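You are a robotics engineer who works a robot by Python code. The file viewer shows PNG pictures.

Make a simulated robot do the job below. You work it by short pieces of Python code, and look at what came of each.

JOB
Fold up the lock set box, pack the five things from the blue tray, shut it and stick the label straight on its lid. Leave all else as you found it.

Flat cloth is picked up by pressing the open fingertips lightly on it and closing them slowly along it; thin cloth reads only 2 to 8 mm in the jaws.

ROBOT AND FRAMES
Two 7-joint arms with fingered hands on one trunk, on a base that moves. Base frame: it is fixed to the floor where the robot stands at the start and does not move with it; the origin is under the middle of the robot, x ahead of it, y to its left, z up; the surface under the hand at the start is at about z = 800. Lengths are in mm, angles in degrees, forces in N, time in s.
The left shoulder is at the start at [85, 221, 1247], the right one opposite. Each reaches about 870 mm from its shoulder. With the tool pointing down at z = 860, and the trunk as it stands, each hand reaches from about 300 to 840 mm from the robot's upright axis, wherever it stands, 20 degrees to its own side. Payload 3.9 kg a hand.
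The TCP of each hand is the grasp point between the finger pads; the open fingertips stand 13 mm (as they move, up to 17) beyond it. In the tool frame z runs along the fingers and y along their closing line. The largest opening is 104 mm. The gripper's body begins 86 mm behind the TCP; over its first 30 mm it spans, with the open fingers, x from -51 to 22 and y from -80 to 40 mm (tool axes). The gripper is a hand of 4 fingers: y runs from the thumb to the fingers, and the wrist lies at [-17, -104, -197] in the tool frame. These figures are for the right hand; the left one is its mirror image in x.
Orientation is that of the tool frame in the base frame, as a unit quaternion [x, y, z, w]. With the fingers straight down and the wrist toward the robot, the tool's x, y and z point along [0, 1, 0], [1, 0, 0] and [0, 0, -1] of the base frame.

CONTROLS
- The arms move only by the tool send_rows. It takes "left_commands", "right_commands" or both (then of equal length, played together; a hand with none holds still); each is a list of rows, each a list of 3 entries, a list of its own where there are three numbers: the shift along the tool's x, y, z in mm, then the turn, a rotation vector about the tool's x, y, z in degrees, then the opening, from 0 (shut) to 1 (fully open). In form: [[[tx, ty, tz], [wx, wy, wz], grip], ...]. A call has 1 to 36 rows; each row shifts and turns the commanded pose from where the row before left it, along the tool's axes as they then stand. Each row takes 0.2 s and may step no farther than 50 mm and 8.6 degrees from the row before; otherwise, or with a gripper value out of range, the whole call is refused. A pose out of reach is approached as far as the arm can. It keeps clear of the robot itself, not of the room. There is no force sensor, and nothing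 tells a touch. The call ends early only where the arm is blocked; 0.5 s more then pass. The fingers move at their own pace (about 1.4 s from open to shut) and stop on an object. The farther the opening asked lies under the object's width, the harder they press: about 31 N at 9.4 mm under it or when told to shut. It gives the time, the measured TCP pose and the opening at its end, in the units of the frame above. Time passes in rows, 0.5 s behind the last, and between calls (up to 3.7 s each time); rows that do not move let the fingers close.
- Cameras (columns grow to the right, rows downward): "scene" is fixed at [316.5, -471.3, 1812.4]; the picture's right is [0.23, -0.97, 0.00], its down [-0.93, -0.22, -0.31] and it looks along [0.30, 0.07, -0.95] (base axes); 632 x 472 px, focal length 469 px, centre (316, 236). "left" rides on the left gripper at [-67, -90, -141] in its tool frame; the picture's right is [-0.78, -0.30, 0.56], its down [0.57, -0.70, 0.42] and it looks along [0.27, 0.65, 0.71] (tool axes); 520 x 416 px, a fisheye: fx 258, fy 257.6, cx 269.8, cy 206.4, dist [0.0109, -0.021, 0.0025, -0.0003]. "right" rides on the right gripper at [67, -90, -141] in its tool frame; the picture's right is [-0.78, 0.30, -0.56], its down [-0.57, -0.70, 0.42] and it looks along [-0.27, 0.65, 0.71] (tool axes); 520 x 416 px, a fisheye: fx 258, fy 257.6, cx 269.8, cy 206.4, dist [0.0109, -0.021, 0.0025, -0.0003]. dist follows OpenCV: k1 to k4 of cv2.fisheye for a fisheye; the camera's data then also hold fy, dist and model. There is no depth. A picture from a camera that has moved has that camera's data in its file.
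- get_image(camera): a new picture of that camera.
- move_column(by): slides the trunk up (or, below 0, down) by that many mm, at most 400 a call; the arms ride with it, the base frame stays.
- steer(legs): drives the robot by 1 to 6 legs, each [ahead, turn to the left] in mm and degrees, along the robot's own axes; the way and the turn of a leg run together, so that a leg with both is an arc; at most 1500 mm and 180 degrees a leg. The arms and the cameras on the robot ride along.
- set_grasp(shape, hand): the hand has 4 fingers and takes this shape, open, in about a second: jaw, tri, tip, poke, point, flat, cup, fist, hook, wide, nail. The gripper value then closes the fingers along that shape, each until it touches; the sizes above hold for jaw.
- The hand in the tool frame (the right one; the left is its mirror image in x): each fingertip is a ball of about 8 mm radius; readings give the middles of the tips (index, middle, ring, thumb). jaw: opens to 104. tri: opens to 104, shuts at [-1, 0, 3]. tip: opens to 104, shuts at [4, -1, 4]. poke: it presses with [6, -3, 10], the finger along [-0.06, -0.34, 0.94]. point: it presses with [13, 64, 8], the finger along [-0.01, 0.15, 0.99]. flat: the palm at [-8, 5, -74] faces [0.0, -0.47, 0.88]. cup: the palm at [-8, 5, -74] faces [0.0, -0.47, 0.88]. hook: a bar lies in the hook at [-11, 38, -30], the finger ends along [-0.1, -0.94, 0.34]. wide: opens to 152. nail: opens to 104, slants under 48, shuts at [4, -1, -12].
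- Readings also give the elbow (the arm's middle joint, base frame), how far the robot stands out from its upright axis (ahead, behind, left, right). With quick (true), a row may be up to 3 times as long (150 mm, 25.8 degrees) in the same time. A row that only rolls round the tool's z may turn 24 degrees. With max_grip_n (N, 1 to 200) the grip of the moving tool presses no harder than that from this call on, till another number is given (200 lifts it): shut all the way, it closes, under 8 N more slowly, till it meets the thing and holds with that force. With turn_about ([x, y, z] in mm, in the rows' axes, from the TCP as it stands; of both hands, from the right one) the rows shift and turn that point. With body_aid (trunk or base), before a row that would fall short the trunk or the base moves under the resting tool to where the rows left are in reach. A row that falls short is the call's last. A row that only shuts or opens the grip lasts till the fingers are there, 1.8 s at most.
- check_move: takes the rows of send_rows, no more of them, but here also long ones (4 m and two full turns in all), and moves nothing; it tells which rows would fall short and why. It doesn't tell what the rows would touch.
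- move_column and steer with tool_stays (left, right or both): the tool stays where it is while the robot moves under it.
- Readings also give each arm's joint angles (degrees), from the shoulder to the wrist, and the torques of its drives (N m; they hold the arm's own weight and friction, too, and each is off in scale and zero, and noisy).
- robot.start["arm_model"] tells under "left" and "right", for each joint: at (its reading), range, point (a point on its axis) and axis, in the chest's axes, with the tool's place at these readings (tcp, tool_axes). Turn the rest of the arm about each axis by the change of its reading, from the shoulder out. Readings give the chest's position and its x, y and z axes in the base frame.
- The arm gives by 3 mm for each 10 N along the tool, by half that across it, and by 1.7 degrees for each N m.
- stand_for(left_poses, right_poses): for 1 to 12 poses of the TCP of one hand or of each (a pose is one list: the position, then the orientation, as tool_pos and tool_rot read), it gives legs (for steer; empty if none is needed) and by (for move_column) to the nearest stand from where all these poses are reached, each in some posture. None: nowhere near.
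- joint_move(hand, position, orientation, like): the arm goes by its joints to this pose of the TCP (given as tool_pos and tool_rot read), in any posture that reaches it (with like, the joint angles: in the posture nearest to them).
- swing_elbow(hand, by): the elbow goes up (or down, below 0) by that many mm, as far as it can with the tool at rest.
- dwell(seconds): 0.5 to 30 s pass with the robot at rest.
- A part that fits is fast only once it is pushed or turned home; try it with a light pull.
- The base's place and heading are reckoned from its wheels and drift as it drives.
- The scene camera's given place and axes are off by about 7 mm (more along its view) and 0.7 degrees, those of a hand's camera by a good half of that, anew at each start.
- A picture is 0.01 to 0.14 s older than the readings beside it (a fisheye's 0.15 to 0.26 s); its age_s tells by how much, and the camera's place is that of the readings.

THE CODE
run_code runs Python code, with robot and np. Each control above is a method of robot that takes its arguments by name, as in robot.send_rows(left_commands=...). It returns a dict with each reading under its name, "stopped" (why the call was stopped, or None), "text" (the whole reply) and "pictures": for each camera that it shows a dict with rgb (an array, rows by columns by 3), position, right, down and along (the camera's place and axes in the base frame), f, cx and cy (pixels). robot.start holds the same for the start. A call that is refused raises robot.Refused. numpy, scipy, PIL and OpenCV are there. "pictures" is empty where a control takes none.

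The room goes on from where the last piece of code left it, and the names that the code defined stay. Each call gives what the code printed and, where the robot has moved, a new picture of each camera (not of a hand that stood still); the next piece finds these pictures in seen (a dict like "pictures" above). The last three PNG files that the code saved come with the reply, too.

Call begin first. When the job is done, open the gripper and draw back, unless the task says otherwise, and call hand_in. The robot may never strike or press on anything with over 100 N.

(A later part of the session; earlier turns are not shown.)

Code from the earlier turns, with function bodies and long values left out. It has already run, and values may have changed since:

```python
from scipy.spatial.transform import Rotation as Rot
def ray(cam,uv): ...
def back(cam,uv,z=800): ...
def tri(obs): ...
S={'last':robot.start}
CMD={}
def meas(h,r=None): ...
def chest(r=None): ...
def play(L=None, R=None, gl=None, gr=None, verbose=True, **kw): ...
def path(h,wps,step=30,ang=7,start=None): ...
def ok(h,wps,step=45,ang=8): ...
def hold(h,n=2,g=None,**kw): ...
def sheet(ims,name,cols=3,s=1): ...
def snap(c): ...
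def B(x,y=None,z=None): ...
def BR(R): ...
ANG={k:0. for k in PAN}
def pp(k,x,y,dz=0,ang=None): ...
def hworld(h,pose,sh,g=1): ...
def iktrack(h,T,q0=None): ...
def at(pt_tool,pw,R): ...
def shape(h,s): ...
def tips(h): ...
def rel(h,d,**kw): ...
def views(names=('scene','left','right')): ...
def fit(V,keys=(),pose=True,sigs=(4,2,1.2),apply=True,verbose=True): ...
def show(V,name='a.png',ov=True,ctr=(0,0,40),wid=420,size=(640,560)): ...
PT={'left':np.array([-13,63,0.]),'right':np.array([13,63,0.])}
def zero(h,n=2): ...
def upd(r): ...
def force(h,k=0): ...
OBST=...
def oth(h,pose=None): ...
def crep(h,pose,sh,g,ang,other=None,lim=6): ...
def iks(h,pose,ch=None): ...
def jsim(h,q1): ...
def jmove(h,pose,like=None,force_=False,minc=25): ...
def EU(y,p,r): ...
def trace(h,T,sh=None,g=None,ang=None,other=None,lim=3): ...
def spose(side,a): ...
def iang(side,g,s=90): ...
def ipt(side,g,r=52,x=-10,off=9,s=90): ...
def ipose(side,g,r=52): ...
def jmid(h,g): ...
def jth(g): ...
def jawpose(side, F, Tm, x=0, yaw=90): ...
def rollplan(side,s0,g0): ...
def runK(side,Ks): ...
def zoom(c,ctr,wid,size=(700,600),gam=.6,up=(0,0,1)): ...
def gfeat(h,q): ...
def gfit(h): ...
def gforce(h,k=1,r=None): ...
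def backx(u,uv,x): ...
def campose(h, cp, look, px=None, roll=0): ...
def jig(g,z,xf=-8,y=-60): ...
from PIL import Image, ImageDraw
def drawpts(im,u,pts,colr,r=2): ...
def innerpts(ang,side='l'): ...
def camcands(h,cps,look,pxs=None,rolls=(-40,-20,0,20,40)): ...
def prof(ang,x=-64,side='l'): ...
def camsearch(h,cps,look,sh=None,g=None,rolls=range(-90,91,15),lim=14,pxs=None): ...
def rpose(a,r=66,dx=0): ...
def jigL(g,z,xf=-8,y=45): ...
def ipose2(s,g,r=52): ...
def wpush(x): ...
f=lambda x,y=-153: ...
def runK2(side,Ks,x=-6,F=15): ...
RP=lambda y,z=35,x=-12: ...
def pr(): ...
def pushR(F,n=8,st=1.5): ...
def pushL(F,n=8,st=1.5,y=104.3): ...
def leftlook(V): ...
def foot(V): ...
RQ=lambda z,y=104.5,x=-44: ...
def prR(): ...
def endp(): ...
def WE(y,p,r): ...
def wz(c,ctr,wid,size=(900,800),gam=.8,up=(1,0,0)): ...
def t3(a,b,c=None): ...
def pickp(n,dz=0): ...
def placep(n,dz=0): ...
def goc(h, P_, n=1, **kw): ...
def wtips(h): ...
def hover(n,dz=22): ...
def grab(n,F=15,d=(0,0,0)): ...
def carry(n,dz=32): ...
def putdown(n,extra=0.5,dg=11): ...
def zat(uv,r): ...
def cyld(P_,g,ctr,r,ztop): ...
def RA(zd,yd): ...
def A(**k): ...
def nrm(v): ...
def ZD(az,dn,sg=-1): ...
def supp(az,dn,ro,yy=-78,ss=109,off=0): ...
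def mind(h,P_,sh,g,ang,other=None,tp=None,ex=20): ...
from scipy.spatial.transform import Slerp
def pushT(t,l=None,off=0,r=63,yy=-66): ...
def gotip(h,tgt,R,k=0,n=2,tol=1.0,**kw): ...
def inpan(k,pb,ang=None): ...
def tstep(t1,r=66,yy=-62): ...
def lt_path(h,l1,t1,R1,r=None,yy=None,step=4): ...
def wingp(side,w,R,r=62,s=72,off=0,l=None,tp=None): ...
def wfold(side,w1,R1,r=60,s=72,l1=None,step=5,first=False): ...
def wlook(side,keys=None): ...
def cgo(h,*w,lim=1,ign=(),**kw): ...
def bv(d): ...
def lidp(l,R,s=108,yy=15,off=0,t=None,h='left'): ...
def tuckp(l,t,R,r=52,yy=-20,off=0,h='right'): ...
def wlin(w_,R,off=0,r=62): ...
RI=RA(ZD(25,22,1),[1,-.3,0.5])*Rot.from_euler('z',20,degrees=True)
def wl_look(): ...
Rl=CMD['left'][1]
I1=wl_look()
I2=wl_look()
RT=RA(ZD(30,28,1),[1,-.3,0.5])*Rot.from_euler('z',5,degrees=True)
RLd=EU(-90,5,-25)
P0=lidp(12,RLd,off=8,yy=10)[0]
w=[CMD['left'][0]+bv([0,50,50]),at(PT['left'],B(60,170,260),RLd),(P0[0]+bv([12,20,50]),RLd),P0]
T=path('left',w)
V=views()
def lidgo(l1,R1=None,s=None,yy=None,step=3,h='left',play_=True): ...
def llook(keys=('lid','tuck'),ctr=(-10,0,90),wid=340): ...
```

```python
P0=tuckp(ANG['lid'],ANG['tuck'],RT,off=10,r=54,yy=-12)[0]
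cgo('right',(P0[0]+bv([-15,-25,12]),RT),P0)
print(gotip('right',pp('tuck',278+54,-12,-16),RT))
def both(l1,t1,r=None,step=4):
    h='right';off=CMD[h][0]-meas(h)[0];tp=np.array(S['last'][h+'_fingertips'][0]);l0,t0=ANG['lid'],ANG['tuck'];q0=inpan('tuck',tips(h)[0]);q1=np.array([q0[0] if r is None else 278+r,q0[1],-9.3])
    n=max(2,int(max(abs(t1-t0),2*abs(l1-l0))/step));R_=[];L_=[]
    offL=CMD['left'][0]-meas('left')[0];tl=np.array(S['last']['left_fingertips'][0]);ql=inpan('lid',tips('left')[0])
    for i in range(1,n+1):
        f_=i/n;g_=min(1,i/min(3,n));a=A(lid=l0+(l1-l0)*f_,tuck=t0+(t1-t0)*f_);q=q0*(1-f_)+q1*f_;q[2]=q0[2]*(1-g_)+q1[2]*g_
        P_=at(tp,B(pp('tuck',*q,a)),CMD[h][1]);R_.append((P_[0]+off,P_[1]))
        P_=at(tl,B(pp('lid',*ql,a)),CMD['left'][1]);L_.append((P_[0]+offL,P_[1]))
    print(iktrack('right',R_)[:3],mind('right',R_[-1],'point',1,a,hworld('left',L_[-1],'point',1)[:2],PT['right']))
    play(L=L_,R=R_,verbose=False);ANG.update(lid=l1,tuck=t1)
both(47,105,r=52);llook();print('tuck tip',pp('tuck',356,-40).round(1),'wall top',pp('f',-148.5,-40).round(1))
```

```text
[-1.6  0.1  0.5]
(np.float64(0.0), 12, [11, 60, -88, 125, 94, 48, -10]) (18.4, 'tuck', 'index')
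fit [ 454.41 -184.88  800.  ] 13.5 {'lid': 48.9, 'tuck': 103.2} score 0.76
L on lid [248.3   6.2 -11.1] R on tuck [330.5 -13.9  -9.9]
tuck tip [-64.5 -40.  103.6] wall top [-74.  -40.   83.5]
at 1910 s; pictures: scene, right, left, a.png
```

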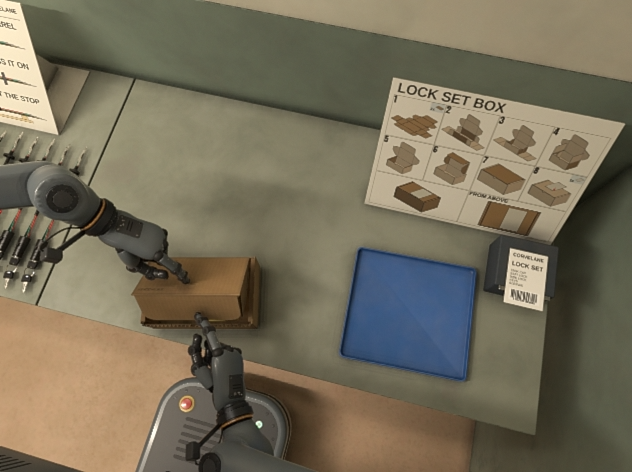

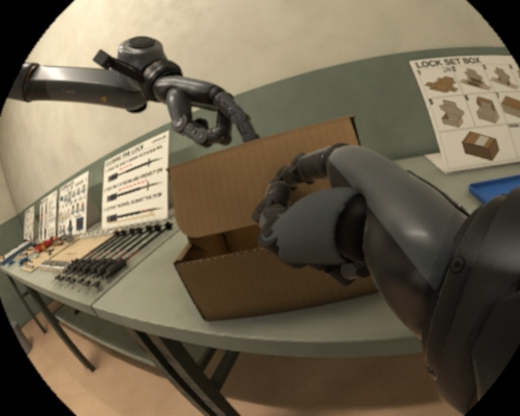

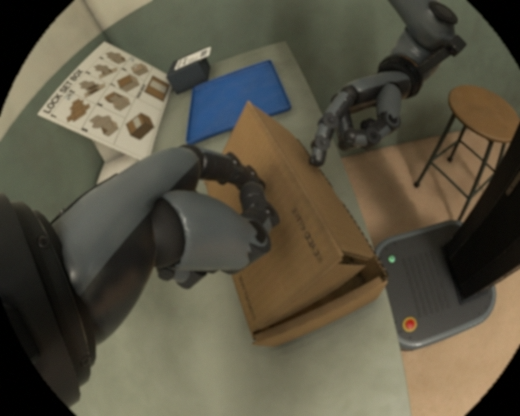

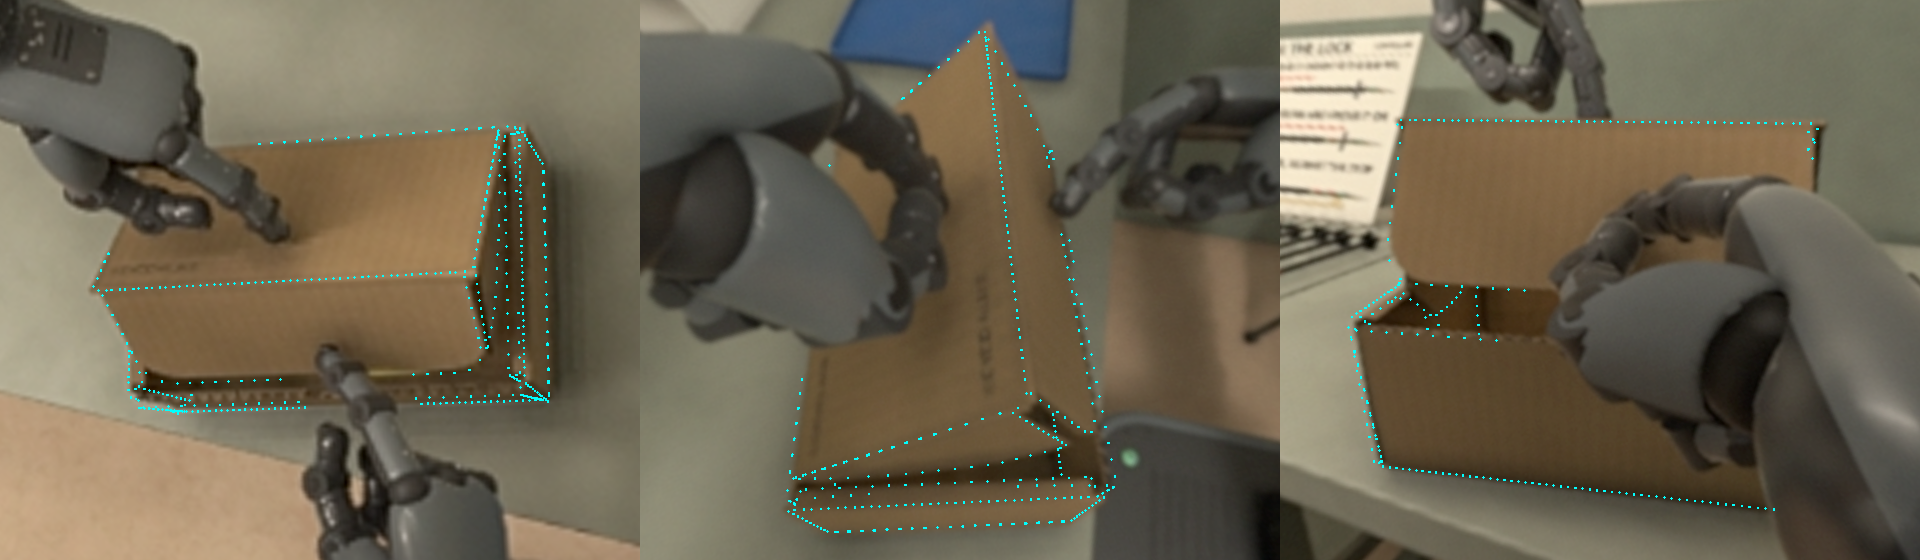

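```python
both(62,104.5,r=50);llook();print('tuck tip',pp('tuck',356,-40).round(1),'wall top',pp('f',-148.5,-40).round(1),tips('right')[0].round(1))
```

```text
(np.float64(0.0), 20, [10, 57, -89, 119, 90, 49, -7]) (15.1, 'tuck', 'index')
fit [ 453.11 -186.56  800.  ] 12.89 {'lid': 59.5, 'tuck': 109.5} score 0.78
L on lid [246.6   8.1  -8.4] R on tuck [329.2 -11.9 -10.1]
tuck tip [-57.5 -40.   76.4] wall top [-74.  -40.   83.5] [-61.6 -11.9 104.8]
at 1911 s; pictures: scene, right, left, a.png
```

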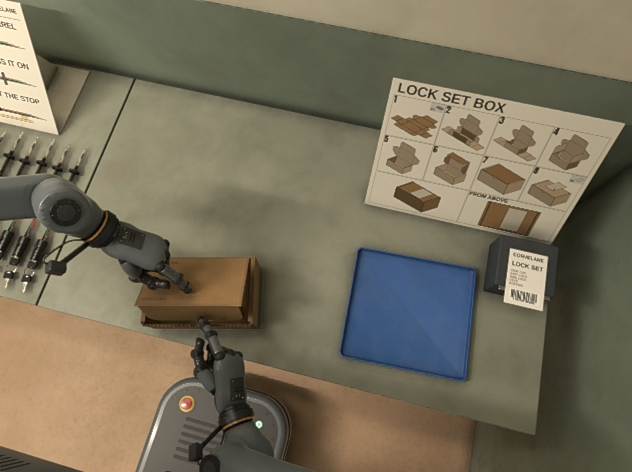

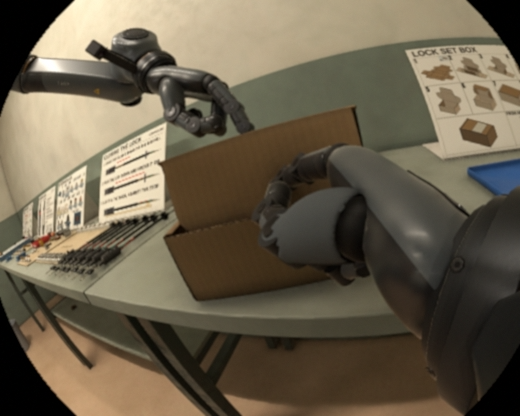

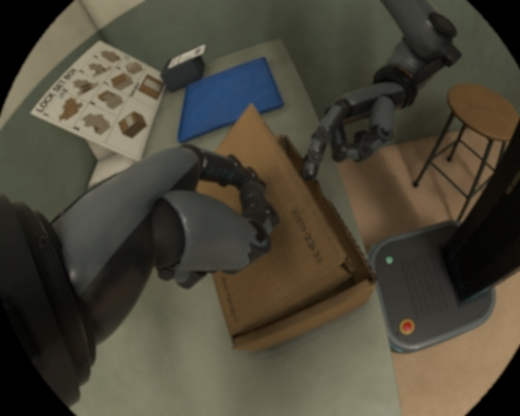

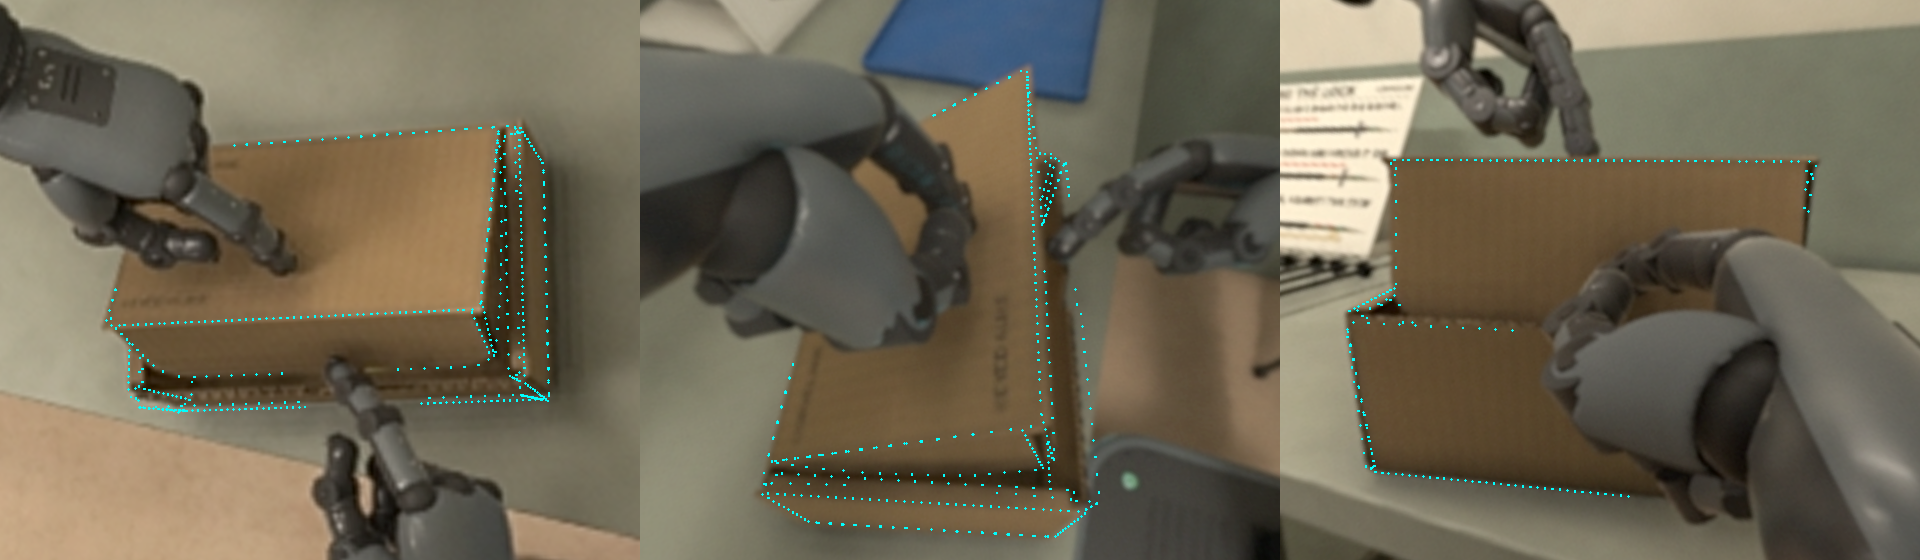

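```python
both(66,101,r=40,step=3)
rel('right',[-30,-10,12],step=10,verbose=False)
ANG['tuck']=96
llook();print('tuck tip',pp('tuck',356,-40).round(1))
Image.open('a.png').save('b.png')
if pp('tuck',356,-40)[2]<78 and ANG['tuck']>90:
    lidgo(84,EU(-90,5,-12));ANG['tuck']=89;llook(keys=('lid','f'))
```

```text
(np.float64(0.0), 25, [12, 57, -92, 119, 90, 52, -6]) (16.3, 'tuck', 'index')
fit [ 453.8  -186.39  800.  ] 13.42 {'lid': 66.0, 'tuck': 95.7} score 0.77
L on lid [247.3   7.7  -8.7] R on tuck [316.7 -24.  -36.7]
tuck tip [-74.1 -40.   66.4]
(np.float64(0.0), 30, [58, 62, -94, 103, -74, 31, 142]) (23.7, 'lid', 'index')
fit [ 451.49 -185.52  800.  ] 12.99 {'lid': 82.4, 'f': 90.1} score 0.83
L on lid [246.7   5.7  -7.5] R on tuck [273.2 -25.8 -35.7]
at 1915 s; pictures: scene, right, left, b.png, a.png
```

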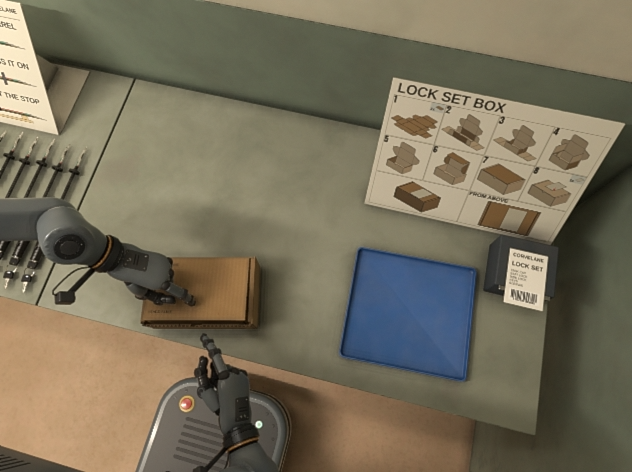

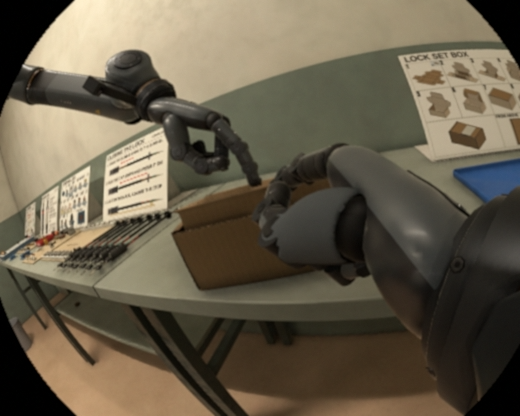

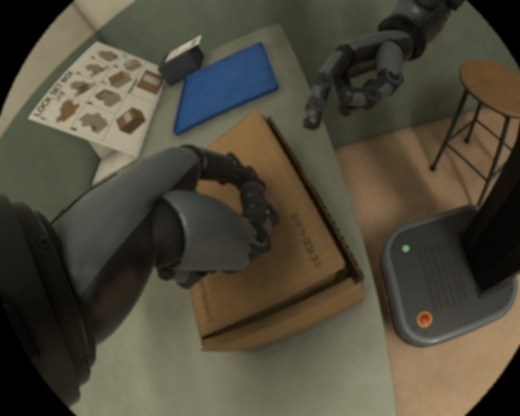

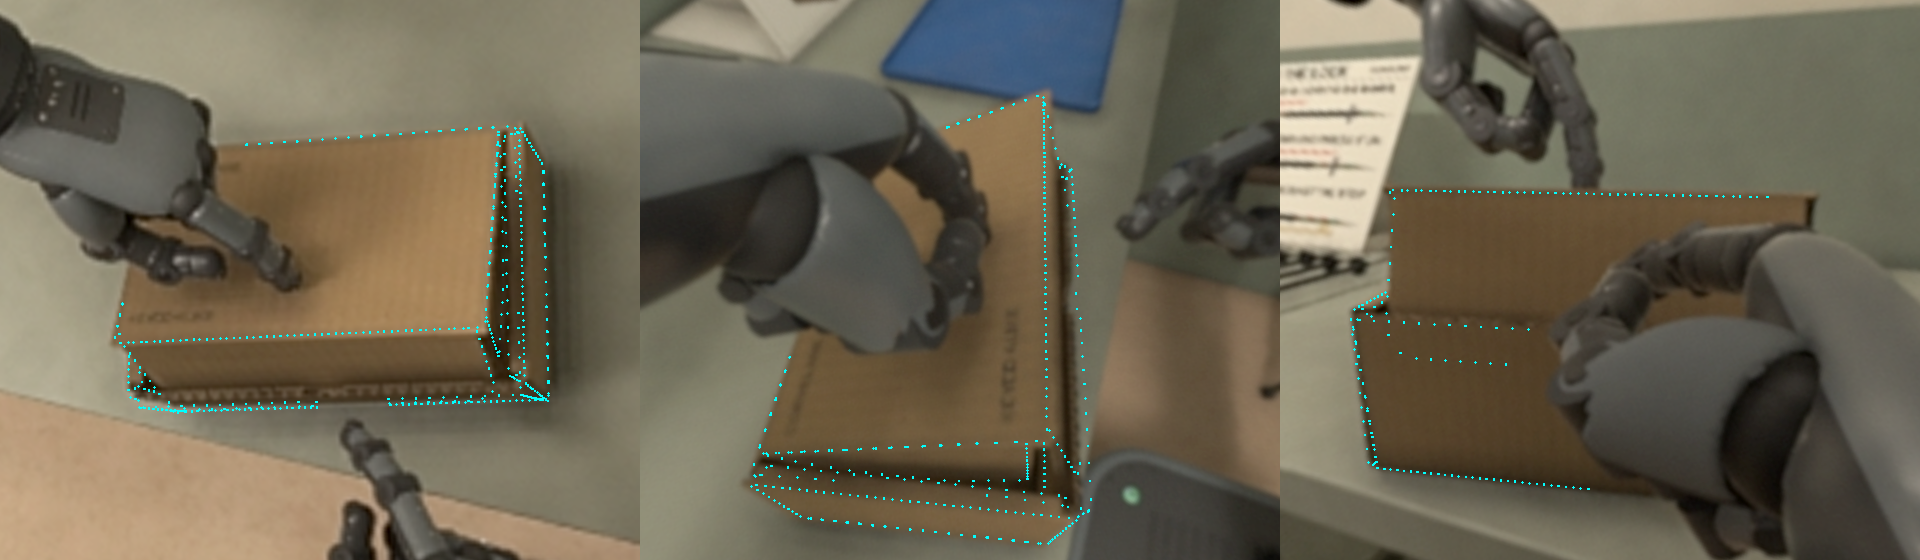

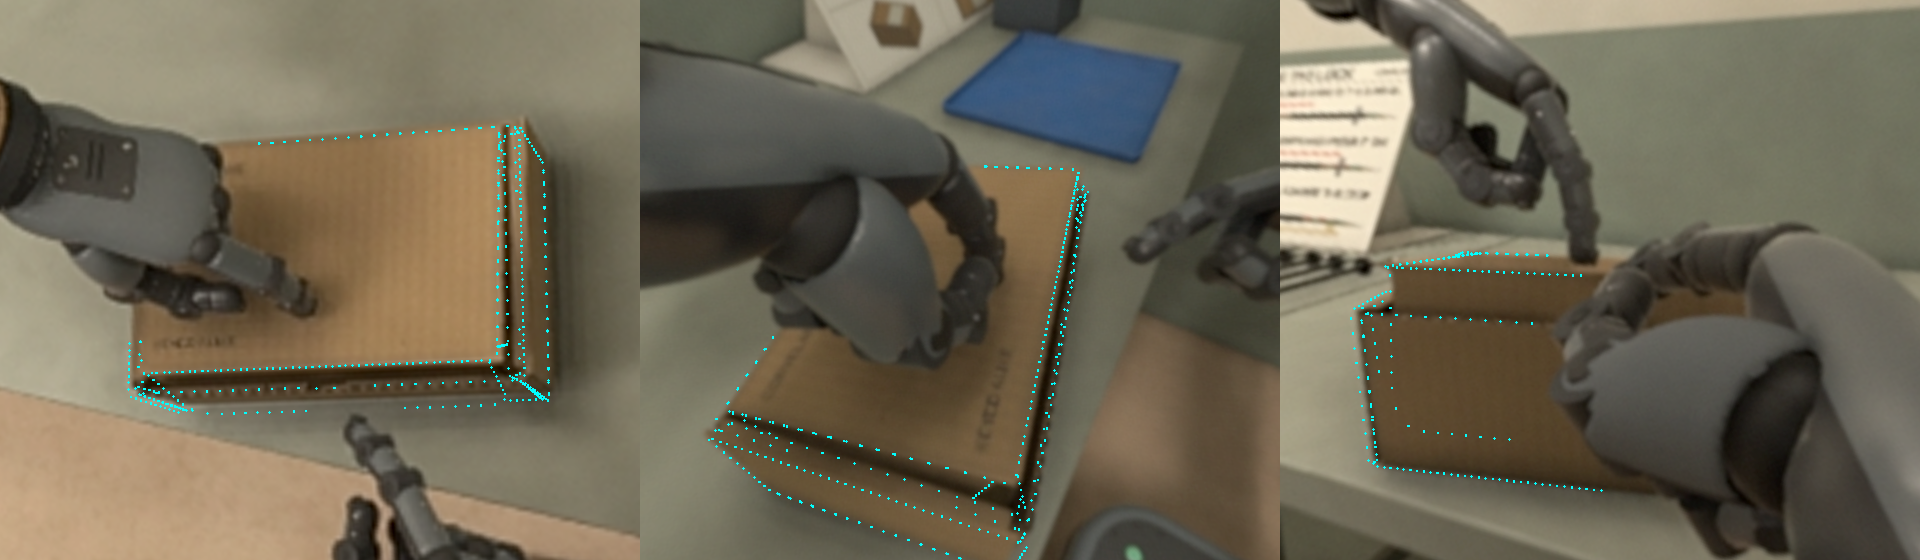

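```python
zero('left',2)
for i in range(9):
    rel('left',[-.2,0,-2.5],verbose=False);hold('left',1,verbose=False);F_=force('left',0);t_=tips('left')[0];print(t_.round(1),F_.round(1),S['last']['left_fingertips'][0])
    if F_[2]>4.5 or t_[2]<90.5: break
ANG['lid']=91;ANG['tuck']=87
llook(keys=('lid','f'),ctr=(-10,0,70),wid=300)
```

```text
[-24.8   6.6 104.6] [-0.9  0.2  0.5] [-12.5, 63.1, 0.2]
[-26.1   6.2 101.2] [-0.9  0.2  0.8] [-12.9, 63.0, 0.6]
[-25.8   7.8  98.4] [-1.  -0.3 -0.1] [-13.0, 61.6, 0.9]
[-27.3   7.4  96.1] [-0.8 -1.4 -2. ] [-13.0, 61.6, 0.9]
[-27.2   5.3  96.7] [-0.9 -0.  -0.5] [-13.3, 62.7, -1.1]
[-27.3   6.7  91.9] [-1.1 -1.   0. ] [-12.6, 63.1, 0.3]
[-27.5   7.3  89.3] [-0.5  0.1  1.1] [-13.2, 61.8, -0.6]
fit [ 452.55 -185.05  800.  ] 12.99 {'lid': 93.3, 'f': 88.0} score 0.86
L on lid [246.2   7.   -8.3] R on tuck [243.1 -25.9 -34.7]
at 1923 s; pictures: scene, left, a.png
```

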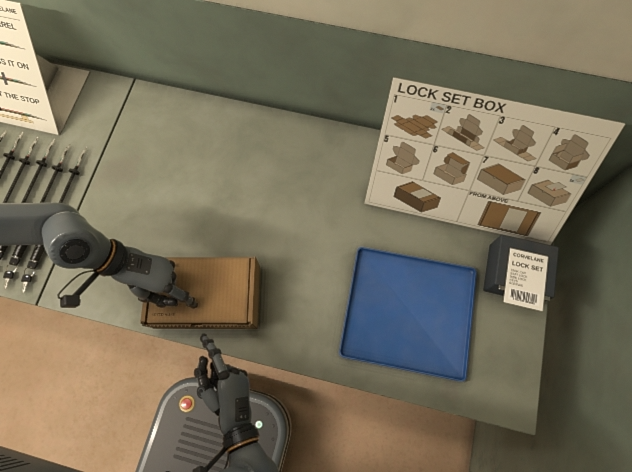

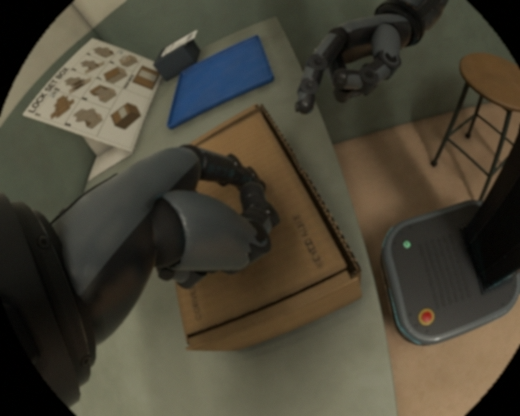

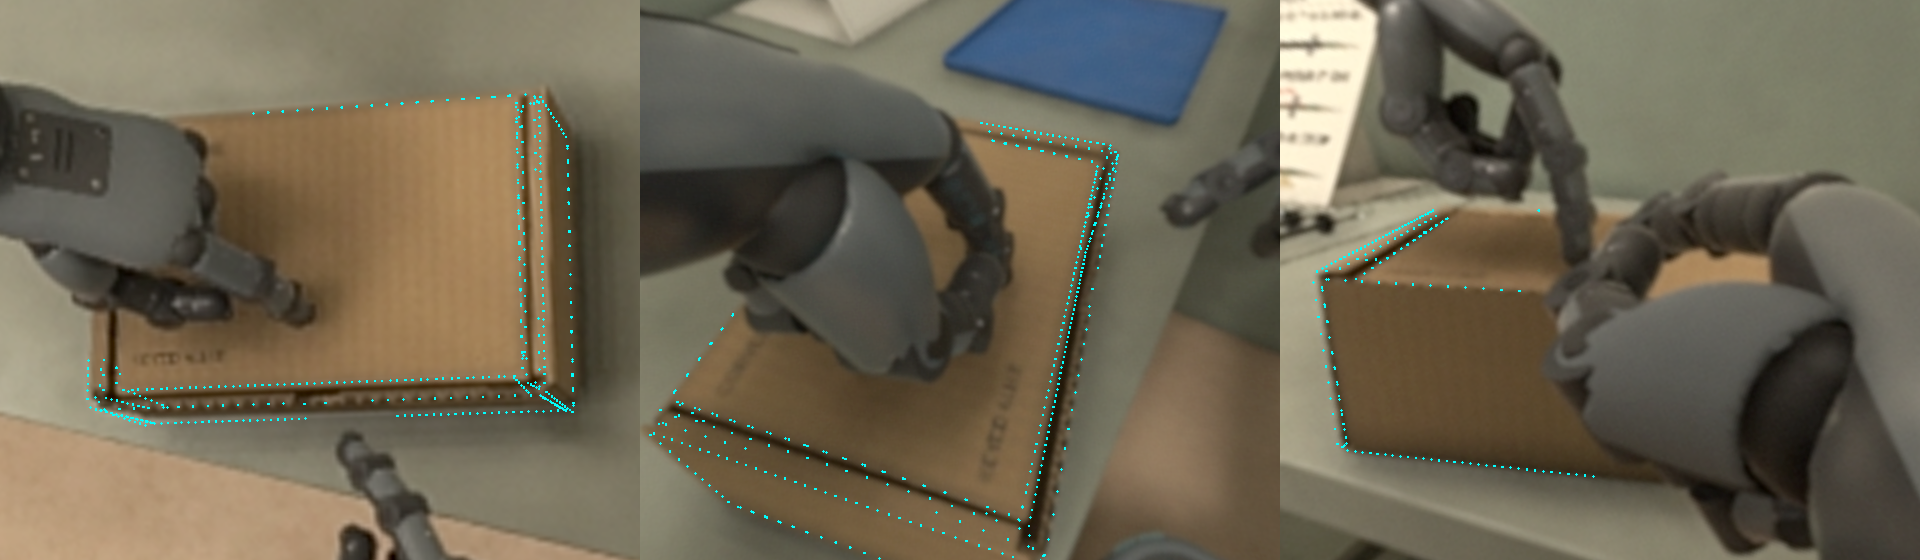

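```python
S['tclosed']=S['last']['time'] if 'time' in S['last'] else 1923
w=[CMD['right'][0]+[-5,-120,70],(np.array([420,-560,1020.]),WE(20,-20,0)),(np.array([500,-760,1010.]),WE(-15,-10,0))]
T=path('right',w);print(trace('right',T),iktrack('right',T))
cgo('right',*w);shape('right','jaw');upd(robot.dwell(seconds=.5))
c=snap('right');S['c1']=c
Image.fromarray(wz(c,np.array([620,-790,880.]),260,size=(1000,800),up=(0,0,1))).save('a.png');S['u1']=S['z']
c0=snap('scene');Image.fromarray(wz(c0,np.array([620,-790,880.]),260,size=(1000,800),up=(1,0,0))).save('b.png');S['u0']=S['z']
```

```text
{} (np.float64(2.7), 1, [-45, 128, -3, 103, 161, 11, -29], array([ 179., -646., 1467.]))
at 1930 s; pictures: scene, right, a.png, b.png
```

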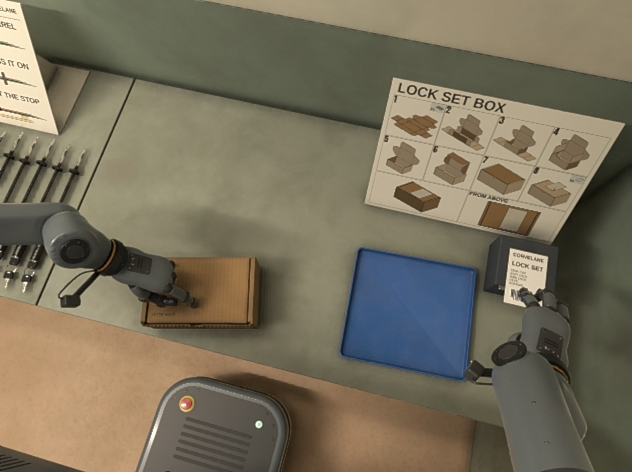

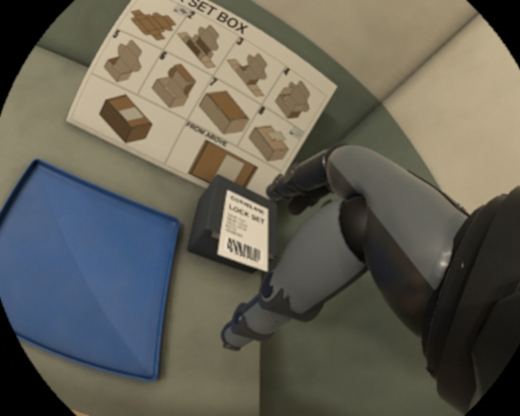

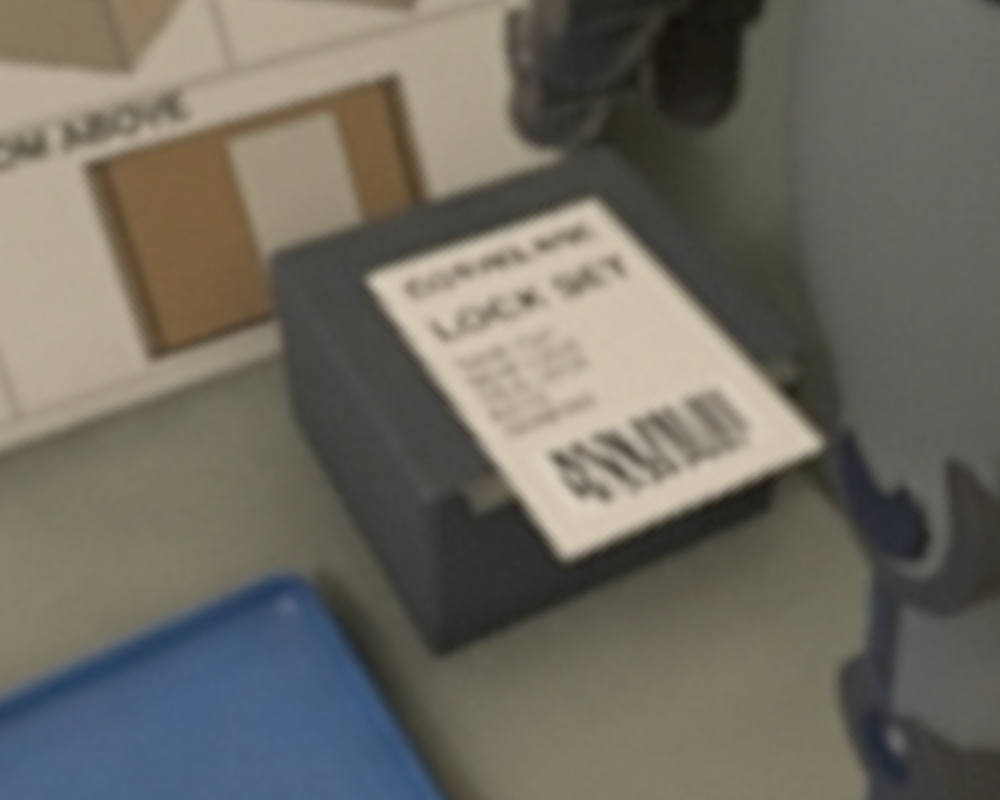

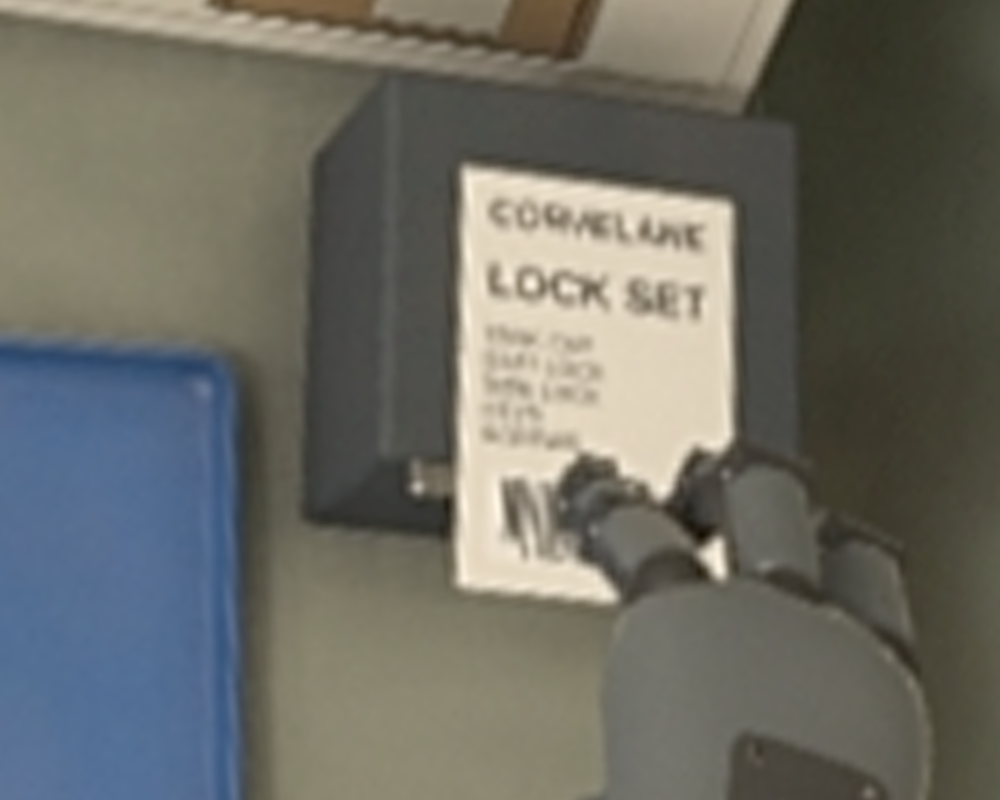

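```python
u1,u0=S['u1'],S['u0']
for nm,a,b in (('FL',(365,274),(461,164)),('FR',(598,196),(735,198)),('NL',(566,562),(455,588)),('hFL',(272,255),(392,78)),('hNL',(438,500),(385,458)),('hbNL',(440,655),(302,520)),('hFR',(600,143),(795,124))):
    print(nm,tri([(u1,a),(u0,b)]))
print(S['last']['right_joint angles'],S['last']['right_elbow'],chest()[0])
```

```text
FL (array([ 684.94, -780.64,  877.62]), [2.4604691279079467, 2.675100318081861])
FR (array([ 684.87, -859.33,  876.79]), [2.378644347852524, 2.6874371226353504])
NL (array([ 570.02, -780.04,  874.56]), [1.5125711962729067, 1.402559974610125])
hFL (array([ 707.39, -761.3 ,  876.28]), [1.0370559992556447, 1.1460379603171553])
hNL (array([ 603.86, -762.43,  871.67]), [3.841549203233555, 3.711946292967261])
hbNL (array([ 605.47, -761.22,  800.87]), [3.941454858411603, 4.095705844432737])
hFR (array([ 709.55, -876.88,  875.5 ]), [1.709595575382885, 2.004422748819986])
[-45.5, 126.3, -0.9, 101.5, 164.9, 9.9, -34.4] [173.7, -650.4, 1463.3] [  42.8 -178.2 1331.4]
at 1930 s; pictures: none, as the robot has not moved
```

```python
OBST['holder']=([596,-879,780],[710,-760,876])
OBST['rwall']=([-500,-1300,0],[1200,-945,2000])
GPt=np.array([0,0,3.5])
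for al in (0,10):
  for tau in (25,30,35,40):
    t_=np.radians(tau);a_=np.radians(al);n_=np.array([np.sin(t_),0,np.cos(t_)]);z_=np.cos(a_)*np.array([np.cos(t_),0,-np.sin(t_)])+np.sin(a_)*np.array([0,1,0])
    R=Rot.from_matrix(np.c_[np.cross(n_,z_),n_,z_]);P_=at(GPt,[581,-820,879],R);s=iks('right',P_)
    Pb=at(GPt,B(-45,-20,118),BR(R));sb=iks('right',Pb)
    print(al,tau,s[0] if s else None,crep('right',P_,'tri',.25,ANG,lim=25),(P_[0]+R.apply([-17,-104,-197])).round())
    print('     box',sb[0] if sb else None,crep('right',Pb,'tri',.15,ANG,lim=12))
```

```text
0 25 None ['wrist-table:17', 'cam-tray:8', 'bracket-tray:22', 'index-holder:14', 'middle-holder:14', 'thumb-holder:17'] [ 355. -837.  869.]
     box (37, [-1, 38, -72, 91, -110, -69, 135], [106.0, -559.0, 1086.0]) ['thumb-f:9']
0 30 None ['cam-tray:23', 'index-holder:13', 'middle-holder:13', 'thumb-holder:18'] [ 355. -837.  889.]
     box (41, [0, 40, -74, 95, -103, -67, 131], [112.0, -569.0, 1093.0]) ['thumb-f:12']
0 35 None ['index-holder:11', 'middle-holder:12', 'thumb-holder:20'] [ 357. -837.  909.]
     box (44, [-5, 40, -68, 100, -103, -59, 127], [85.0, -569.0, 1094.0]) []
0 40 (23, [21, 38, 59, 25, 99, -62, -114], [218.0, -595.0, 1141.0]) ['index-holder:10', 'middle-holder:10', 'thumb-holder:21'] [ 361. -837.  928.]
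     box (41, [-8, 41, -66, 103, -98, -54, 122], [75.0, -571.0, 1096.0]) []
10 25 None ['wrist-table:15', 'index-holder:15', 'middle-holder:13', 'thumb-holder:17', 'wrist-rwall:21'] [ 361. -872.  867.]
     box (36, [-26, 28, -52, 108, 40, 42, -37], [-16.0, -510.0, 1089.0]) ['thumb-f:10']
10 30 None ['index-holder:14', 'middle-holder:12', 'thumb-holder:18', 'wrist-rwall:21'] [ 361. -872.  886.]
     box (32, [-33, 23, -46, 112, 33, 32, -33], [-47.0, -481.0, 1094.0]) []
10 35 None ['index-holder:12', 'middle-holder:10', 'thumb-holder:20', 'wrist-rwall:21'] [ 362. -872.  905.]
     box (33, [4, 48, -76, 100, -101, -59, 139], [130.0, -598.0, 1117.0]) []
10 40 None ['index-holder:11', 'middle-holder:9', 'thumb-holder:21', 'wrist-rwall:21'] [ 365. -872.  924.]
     box (37, [1, 49, -73, 104, -97, -53, 135], [117.0, -602.0, 1119.0]) []
at 1930 s; pictures: none, as the robot has not moved
```

```python
c0_,A_=chest()
def Rp(tau,al=0):
    t_=np.radians(tau);a_=np.radians(al);n_=np.array([np.sin(t_),0,np.cos(t_)]);z_=np.cos(a_)*np.array([np.cos(t_),0,-np.sin(t_)])+np.sin(a_)*np.array([0,1,0])
    return Rot.from_matrix(np.c_[np.cross(n_,z_),n_,z_])
for dz in (-50,-100,-150):
    ch=(c0_+[0,0,dz],A_)
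    for tau in (32,):
        print(dz,tau,iks('right',at(GPt,[581,-820,879],Rp(tau)),ch)[:3])
        print('   box',iks('right',at(GPt,B(-30,-20,118),BR(Rp(tau))),ch)[:3])
    print('   left',iks('left',CMD['left'],ch)[:1])
```

```text
-50 32 [(42, [16, 62, -64, 44, 70, 61, 21], [181.0, -643.0, 1133.0]), (41, [12, 34, 49, 43, 117, -60, -109], [180.0, -581.0, 1063.0]), (41, [14, 60, -57, 43, 64, 60, 23], [175.0, -640.0, 1126.0])]
   box [(37, [-5, 42, -66, 107, -101, -57, 123], [86.0, -576.0, 1049.0]), (37, [-2, 43, -70, 107, -98, -61, 122], [103.0, -581.0, 1052.0]), (19, [-47, 4, -42, 118, 11, 20, -32], [-96.0, -372.0, 1068.0])]
   left [(32, [71, 65, -105, 108, -66, 27, 140], [344.0, 243.0, 1277.0])]
-100 32 [(60, [7, 72, -49, 62, 68, 54, 17], [143.0, -670.0, 1122.0]), (59, [11, 74, -58, 63, 74, 56, 15], [153.0, -673.0, 1134.0]), (55, [-2, 59, -22, 57, 38, 46, 28], [120.0, -645.0, 1071.0])]
   box [(28, [-8, 44, -63, 116, -97, -55, 115], [76.0, -584.0, 1006.0]), (28, [-4, 46, -67, 116, -95, -58, 114], [91.0, -590.0, 1009.0]), (28, [-16, 40, -55, 116, -104, -47, 117], [37.0, -565.0, 1000.0])]
   left [(28, [75, 70, -103, 113, -65, 31, 144], [334.0, 253.0, 1255.0])]
-150 32 [(65, [1, 80, -43, 74, 73, 50, 14], [123.0, -685.0, 1113.0]), (62, [7, 84, -54, 74, 79, 53, 13], [137.0, -688.0, 1129.0]), (58, [-5, 45, 9, 60, -7, 40, 52], [105.0, -612.0, 979.0])]
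   box [(19, [-10, 45, -61, 125, -92, -52, 106], [68.0, -588.0, 960.0]), (19, [-7, 46, -63, 125, -91, -55, 106], [79.0, -592.0, 963.0]), (19, [-16, 41, -55, 125, -97, -46, 107], [36.0, -571.0, 954.0])]
   left [(25, [80, 74, -100, 117, -63, 36, 147], [322.0, 261.0, 1230.0])]
at 1930 s; pictures: none, as the robot has not moved
```

```python
w=[(np.array([610,-790,1010.]),WE(-15,-10,0))]
print(ok('right',w).split('\n')[0],trace('right',path('right',w)))
cgo('right',*w);upd(robot.dwell(seconds=20))
c=snap('right');S['c2']=c
Image.fromarray(wz(c,np.array([780,-810,850.]),230,size=(1100,850),up=(0,0,1))).save('a.png');S['u2']=S['z']
Image.fromarray(wz(c,np.array([625,-820,875.]),170,size=(1000,800),up=(0,0,1))).save('b.png');S['u3']=S['z']
```

```text
right hand would fall short: row 2, 3 (row 2: joint 1 at its end (1 is at the shoulder); short by 16.0 mm and 0.0 degrees; another posture of the arm reaches the last pose; with body_aid the robot looks for a place from which the rows are in reach) {}
NOT OK right hand would fall short: row 2, 3 (row 2: joint 1 at its end (1 is at the shoulder); short by 16.0 mm and 0.0 degrees; another posture of the arm reaches the last pose; with body_aid the robot looks for a place from which the rows are in reach)
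right fingertips at the last pose, as now bent (base frame): [[670.0, -796.0, 1011.0], [665.0, -819.0, 1010.0], [658.0, -842.0, 1014.0], [553.0, -777.0, 993.0]]
Traceback (most recent call last):
  File "code271", line 3, in <module>
    cgo('right',*w);upd(robot.dwell(seconds=20))
    ~~~^^^^^^^^^^^^
  File "code251", line 5, in cgo
    if r is None: raise RuntimeError('reach')
                  ^^^^^^^^^^^^^^^^^^^^^^^^^^^
RuntimeError: reach
at 1930 s; pictures: scene
```

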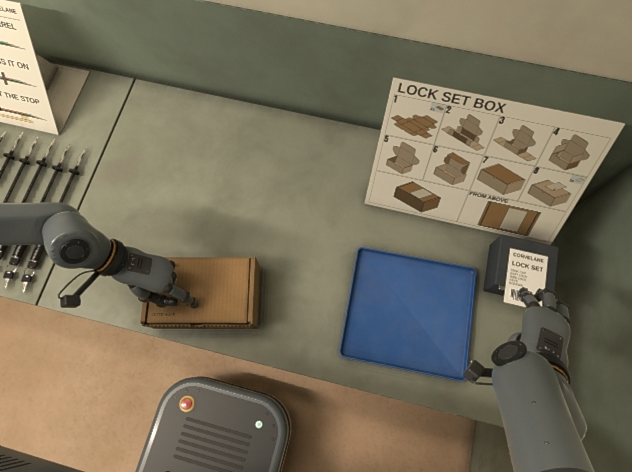

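```python
Pv=(np.array([590,-770,1020.]),WE(-10,-20,0))
for s in iks('right',Pv): print(s,jsim('right',s[1]))
```

```text
(59, [-6, 88, -28, 83, -17, 0, 109], [113.0, -692.0, 1305.0]) {'rwall': 58}
(56, [-8, 87, -25, 88, 9, -5, 82], [109.0, -692.0, 1301.0]) {'rwall': 70}
(53, [-9, 85, -21, 91, 22, -8, 67], [104.0, -691.0, 1292.0]) {'card': 87, 'rwall': 84}
(52, [-10, 83, -17, 92, 30, -11, 56], [100.0, -689.0, 1283.0]) {'card': 86, 'rwall': 89}
(52, [-11, 82, -16, 92, 32, -11, 53], [99.0, -689.0, 1280.0]) {'rwall': 89}
(50, [5, 27, 30, 94, 38, -57, -18], [156.0, -549.0, 1084.0]) {}
(12, [87, 98, -125, 93, 152, 9, -39], [187.0, -675.0, 1413.0]) {'card': 86, 'rwall': 34}
(11, [86, 98, -124, 93, 153, 9, -40], [187.0, -675.0, 1413.0]) {'card': 86, 'rwall': 34}
at 1930 s; pictures: none, as the robot has not moved
```

```python
try: r=jmove('right',Pv,like=[-10,83,-17,92,30,-11,56])
except robot.Refused as e: print('refused',e)
upd(robot.dwell(seconds=20))
c=snap('right');S['c2']=c
Image.fromarray(wz(c,np.array([780,-810,850.]),230,size=(1100,850),up=(0,0,1))).save('a.png');S['u2']=S['z']
Image.fromarray(wz(c,np.array([625,-820,875.]),170,size=(1000,800),up=(0,0,1))).save('b.png');S['u3']=S['z']
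```

```text
jmove [-10.0, 83.0, -17.0, 92.0, 30.0, -11.0, 57.0] {'card': 86, 'rwall': 89}
left p [ 420.8 -121.5  890.7] err [ 0.1  -0.41 -3.69] aerr [-0.16 -0.34  0.17] gap 95.9 q [57, 60, -95, 100, -73, 29, 139]
right p [ 590.  -770.  1020.4] err [0.  0.  0.4] aerr [-0.16 -0.02  0.16] gap 101.4 q [-11, 82, -16, 92, 31, -11, 54]
t 1933.1 stopped None
at 1953 s; pictures: scene, right, left, a.png, b.png
```

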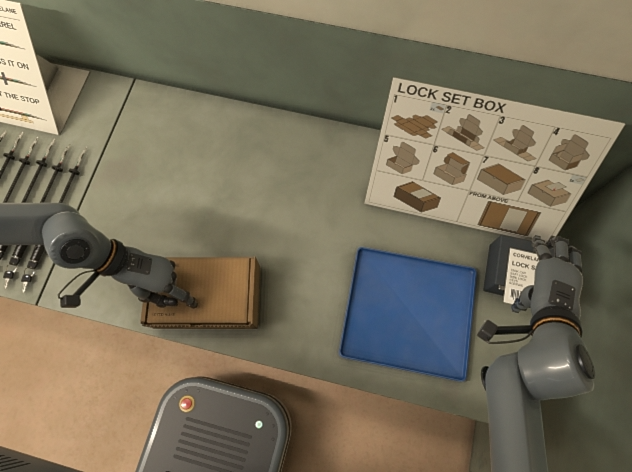

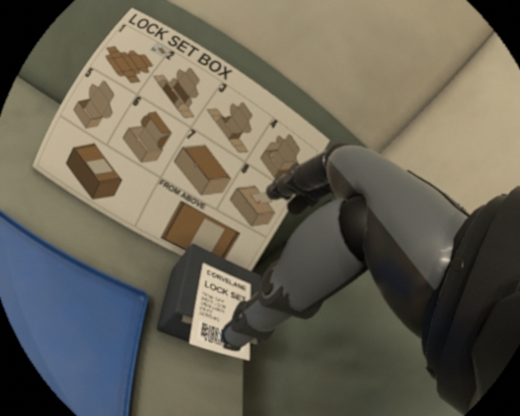

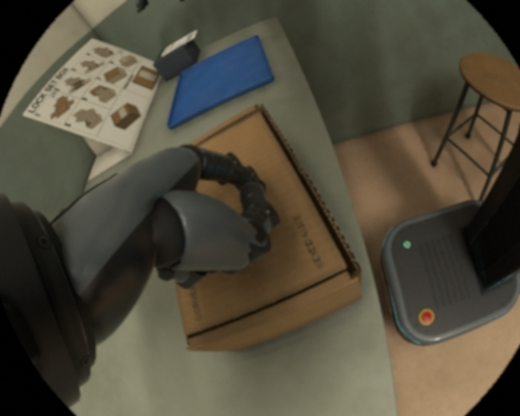

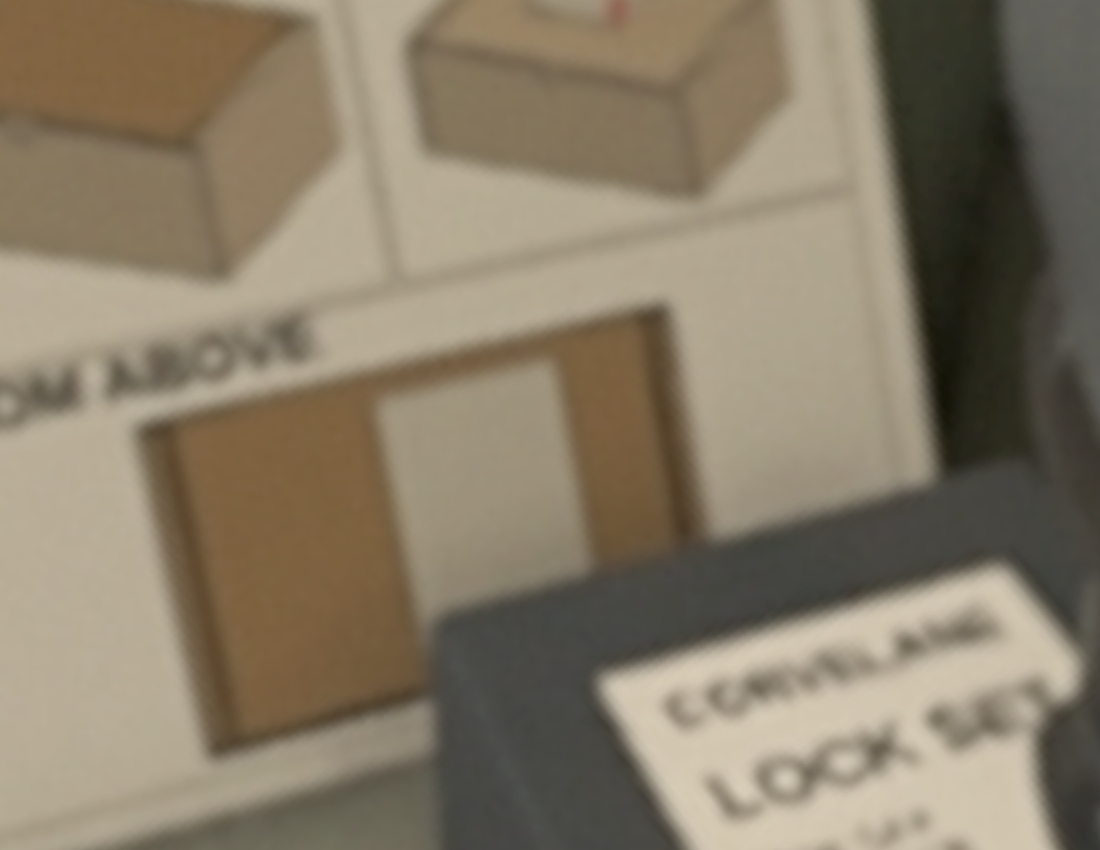

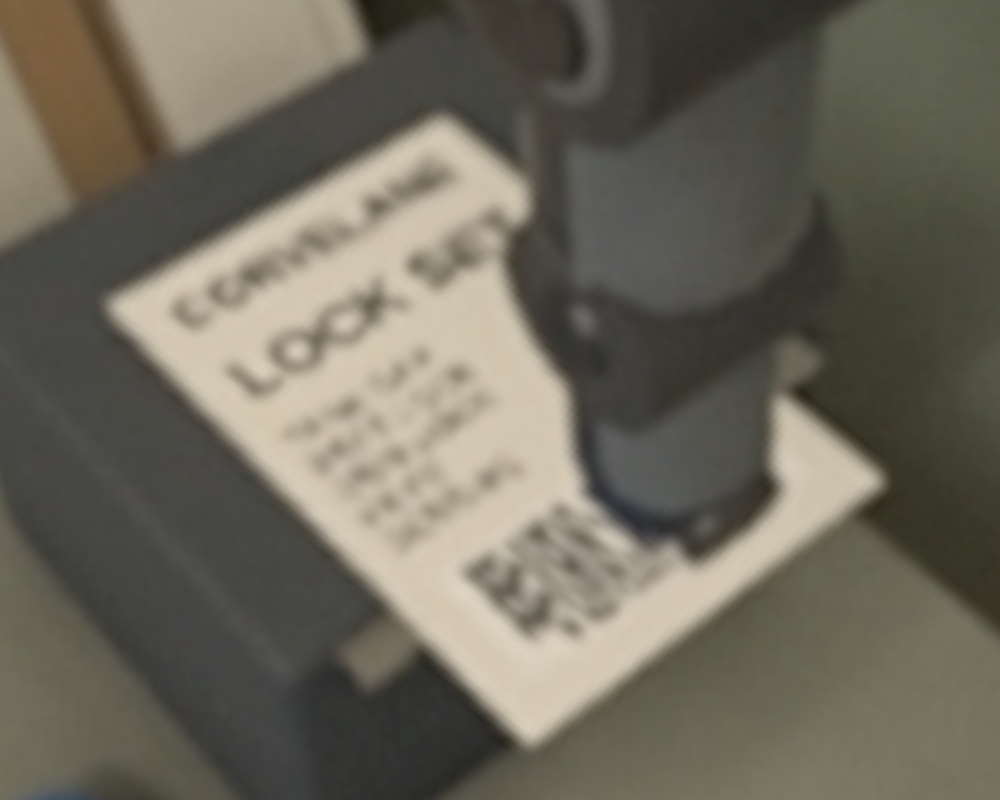

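```python
u2,u3=S['u2'],S['u3']
TL,TR,BL=[tri([(u1,a),(u2,b)])[0] for a,b in (((86,165),(137,432)),((397,72),(668,303)),((149,362),(212,758)))]
print(TL.round(),TR.round(),BL.round(),np.linalg.norm(TR-TL),np.linalg.norm(BL-TL),np.degrees(np.arccos(nrm(TR-TL)@nrm(BL-TL))))
n_=np.cross(TR-TL,BL-TL)
def oncard(u,uv):
    d=np.array(ray(u,uv)).ravel();t=((TL-u['position'])@n_)/(d@n_);X=u['position']+t*d
    return np.linalg.lstsq(np.c_[TR-TL,BL-TL],X-TL,rcond=None)[0]
for u,uv in ((u2,(376,403)),(u2,(555,358)),(u2,(422,640)),(u2,(592,565)),(u1,(225,143)),(u1,(333,110))):
    f_=oncard(u,uv);print(f_.round(3),'y',round(109.5-219*f_[0],1),'x',round(68-136*f_[1],1))
for nm,a,b,c_ in (('FL',(365,274),(461,164),(101,305)),('FR',(598,196),(735,198),(443,110)),('NL',(566,562),(455,588),(531,750)),('NR',(828,446),None,(890,481)),('barL',(478,516),None,(364,694))):
    print(nm,tri([(u1,a),(u3,c_)]+([(u0,b)] if b else [])),tri([(u1,a),(u3,c_)])[0],back(u3,c_,875).round(1),back(u1,a,875).round(1))
```

```text
[ 774. -725.  879.] [ 780. -837.  875.] [ 752. -726.  811.] 111.32343013393134 71.58460413373321 88.277333491391
[0.41 0.08] y 19.6 x 57.0
[0.76 0.08] y -56.3 x 57.0
[0.42 0.83] y 17.1 x -44.7
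[0.78 0.75] y -60.7 x -33.9
[0.41 0.09] y 18.7 x 55.9
[0.77 0.09] y -59.3 x 56.2
FL (array([ 684.87, -780.2 ,  877.91]), [3.720063491857596, 4.185962658055345, 1.401197229186362]) [ 686.25 -780.94  876.55] [ 687.7 -780.6  875. ] [ 687.9 -782.5  875. ]
FR (array([ 685.2 , -858.85,  876.83]), [4.229614430205443, 6.0487463032885005, 0.9084792881807686]) [ 693.37 -864.88  868.54] [ 687.5 -859.2  875. ] [ 686.7 -861.4  875. ]
NL (array([ 570.62, -780.12,  874.27]), [2.5218023230089166, 5.9710661244660335, 2.138558471137641]) [ 573.94 -782.64  868.38] [ 571.2 -779.8  875. ] [ 569.7 -780.2  875. ]
NR (array([ 572.  , -860.89,  870.52]), [1.6196314561712006, 2.505133911830807]) [ 572.   -860.89  870.52] [ 570.1 -857.3  875. ] [ 569.2 -858.2  875. ]
barL (array([ 600.31, -771.63,  863.91]), [4.0755333874530075, 6.646122598932589]) [ 600.31 -771.63  863.91] [ 594.8 -767.   875. ] [ 592.2 -768.5  875. ]
at 1953 s; pictures: none, as the robot has not moved
```

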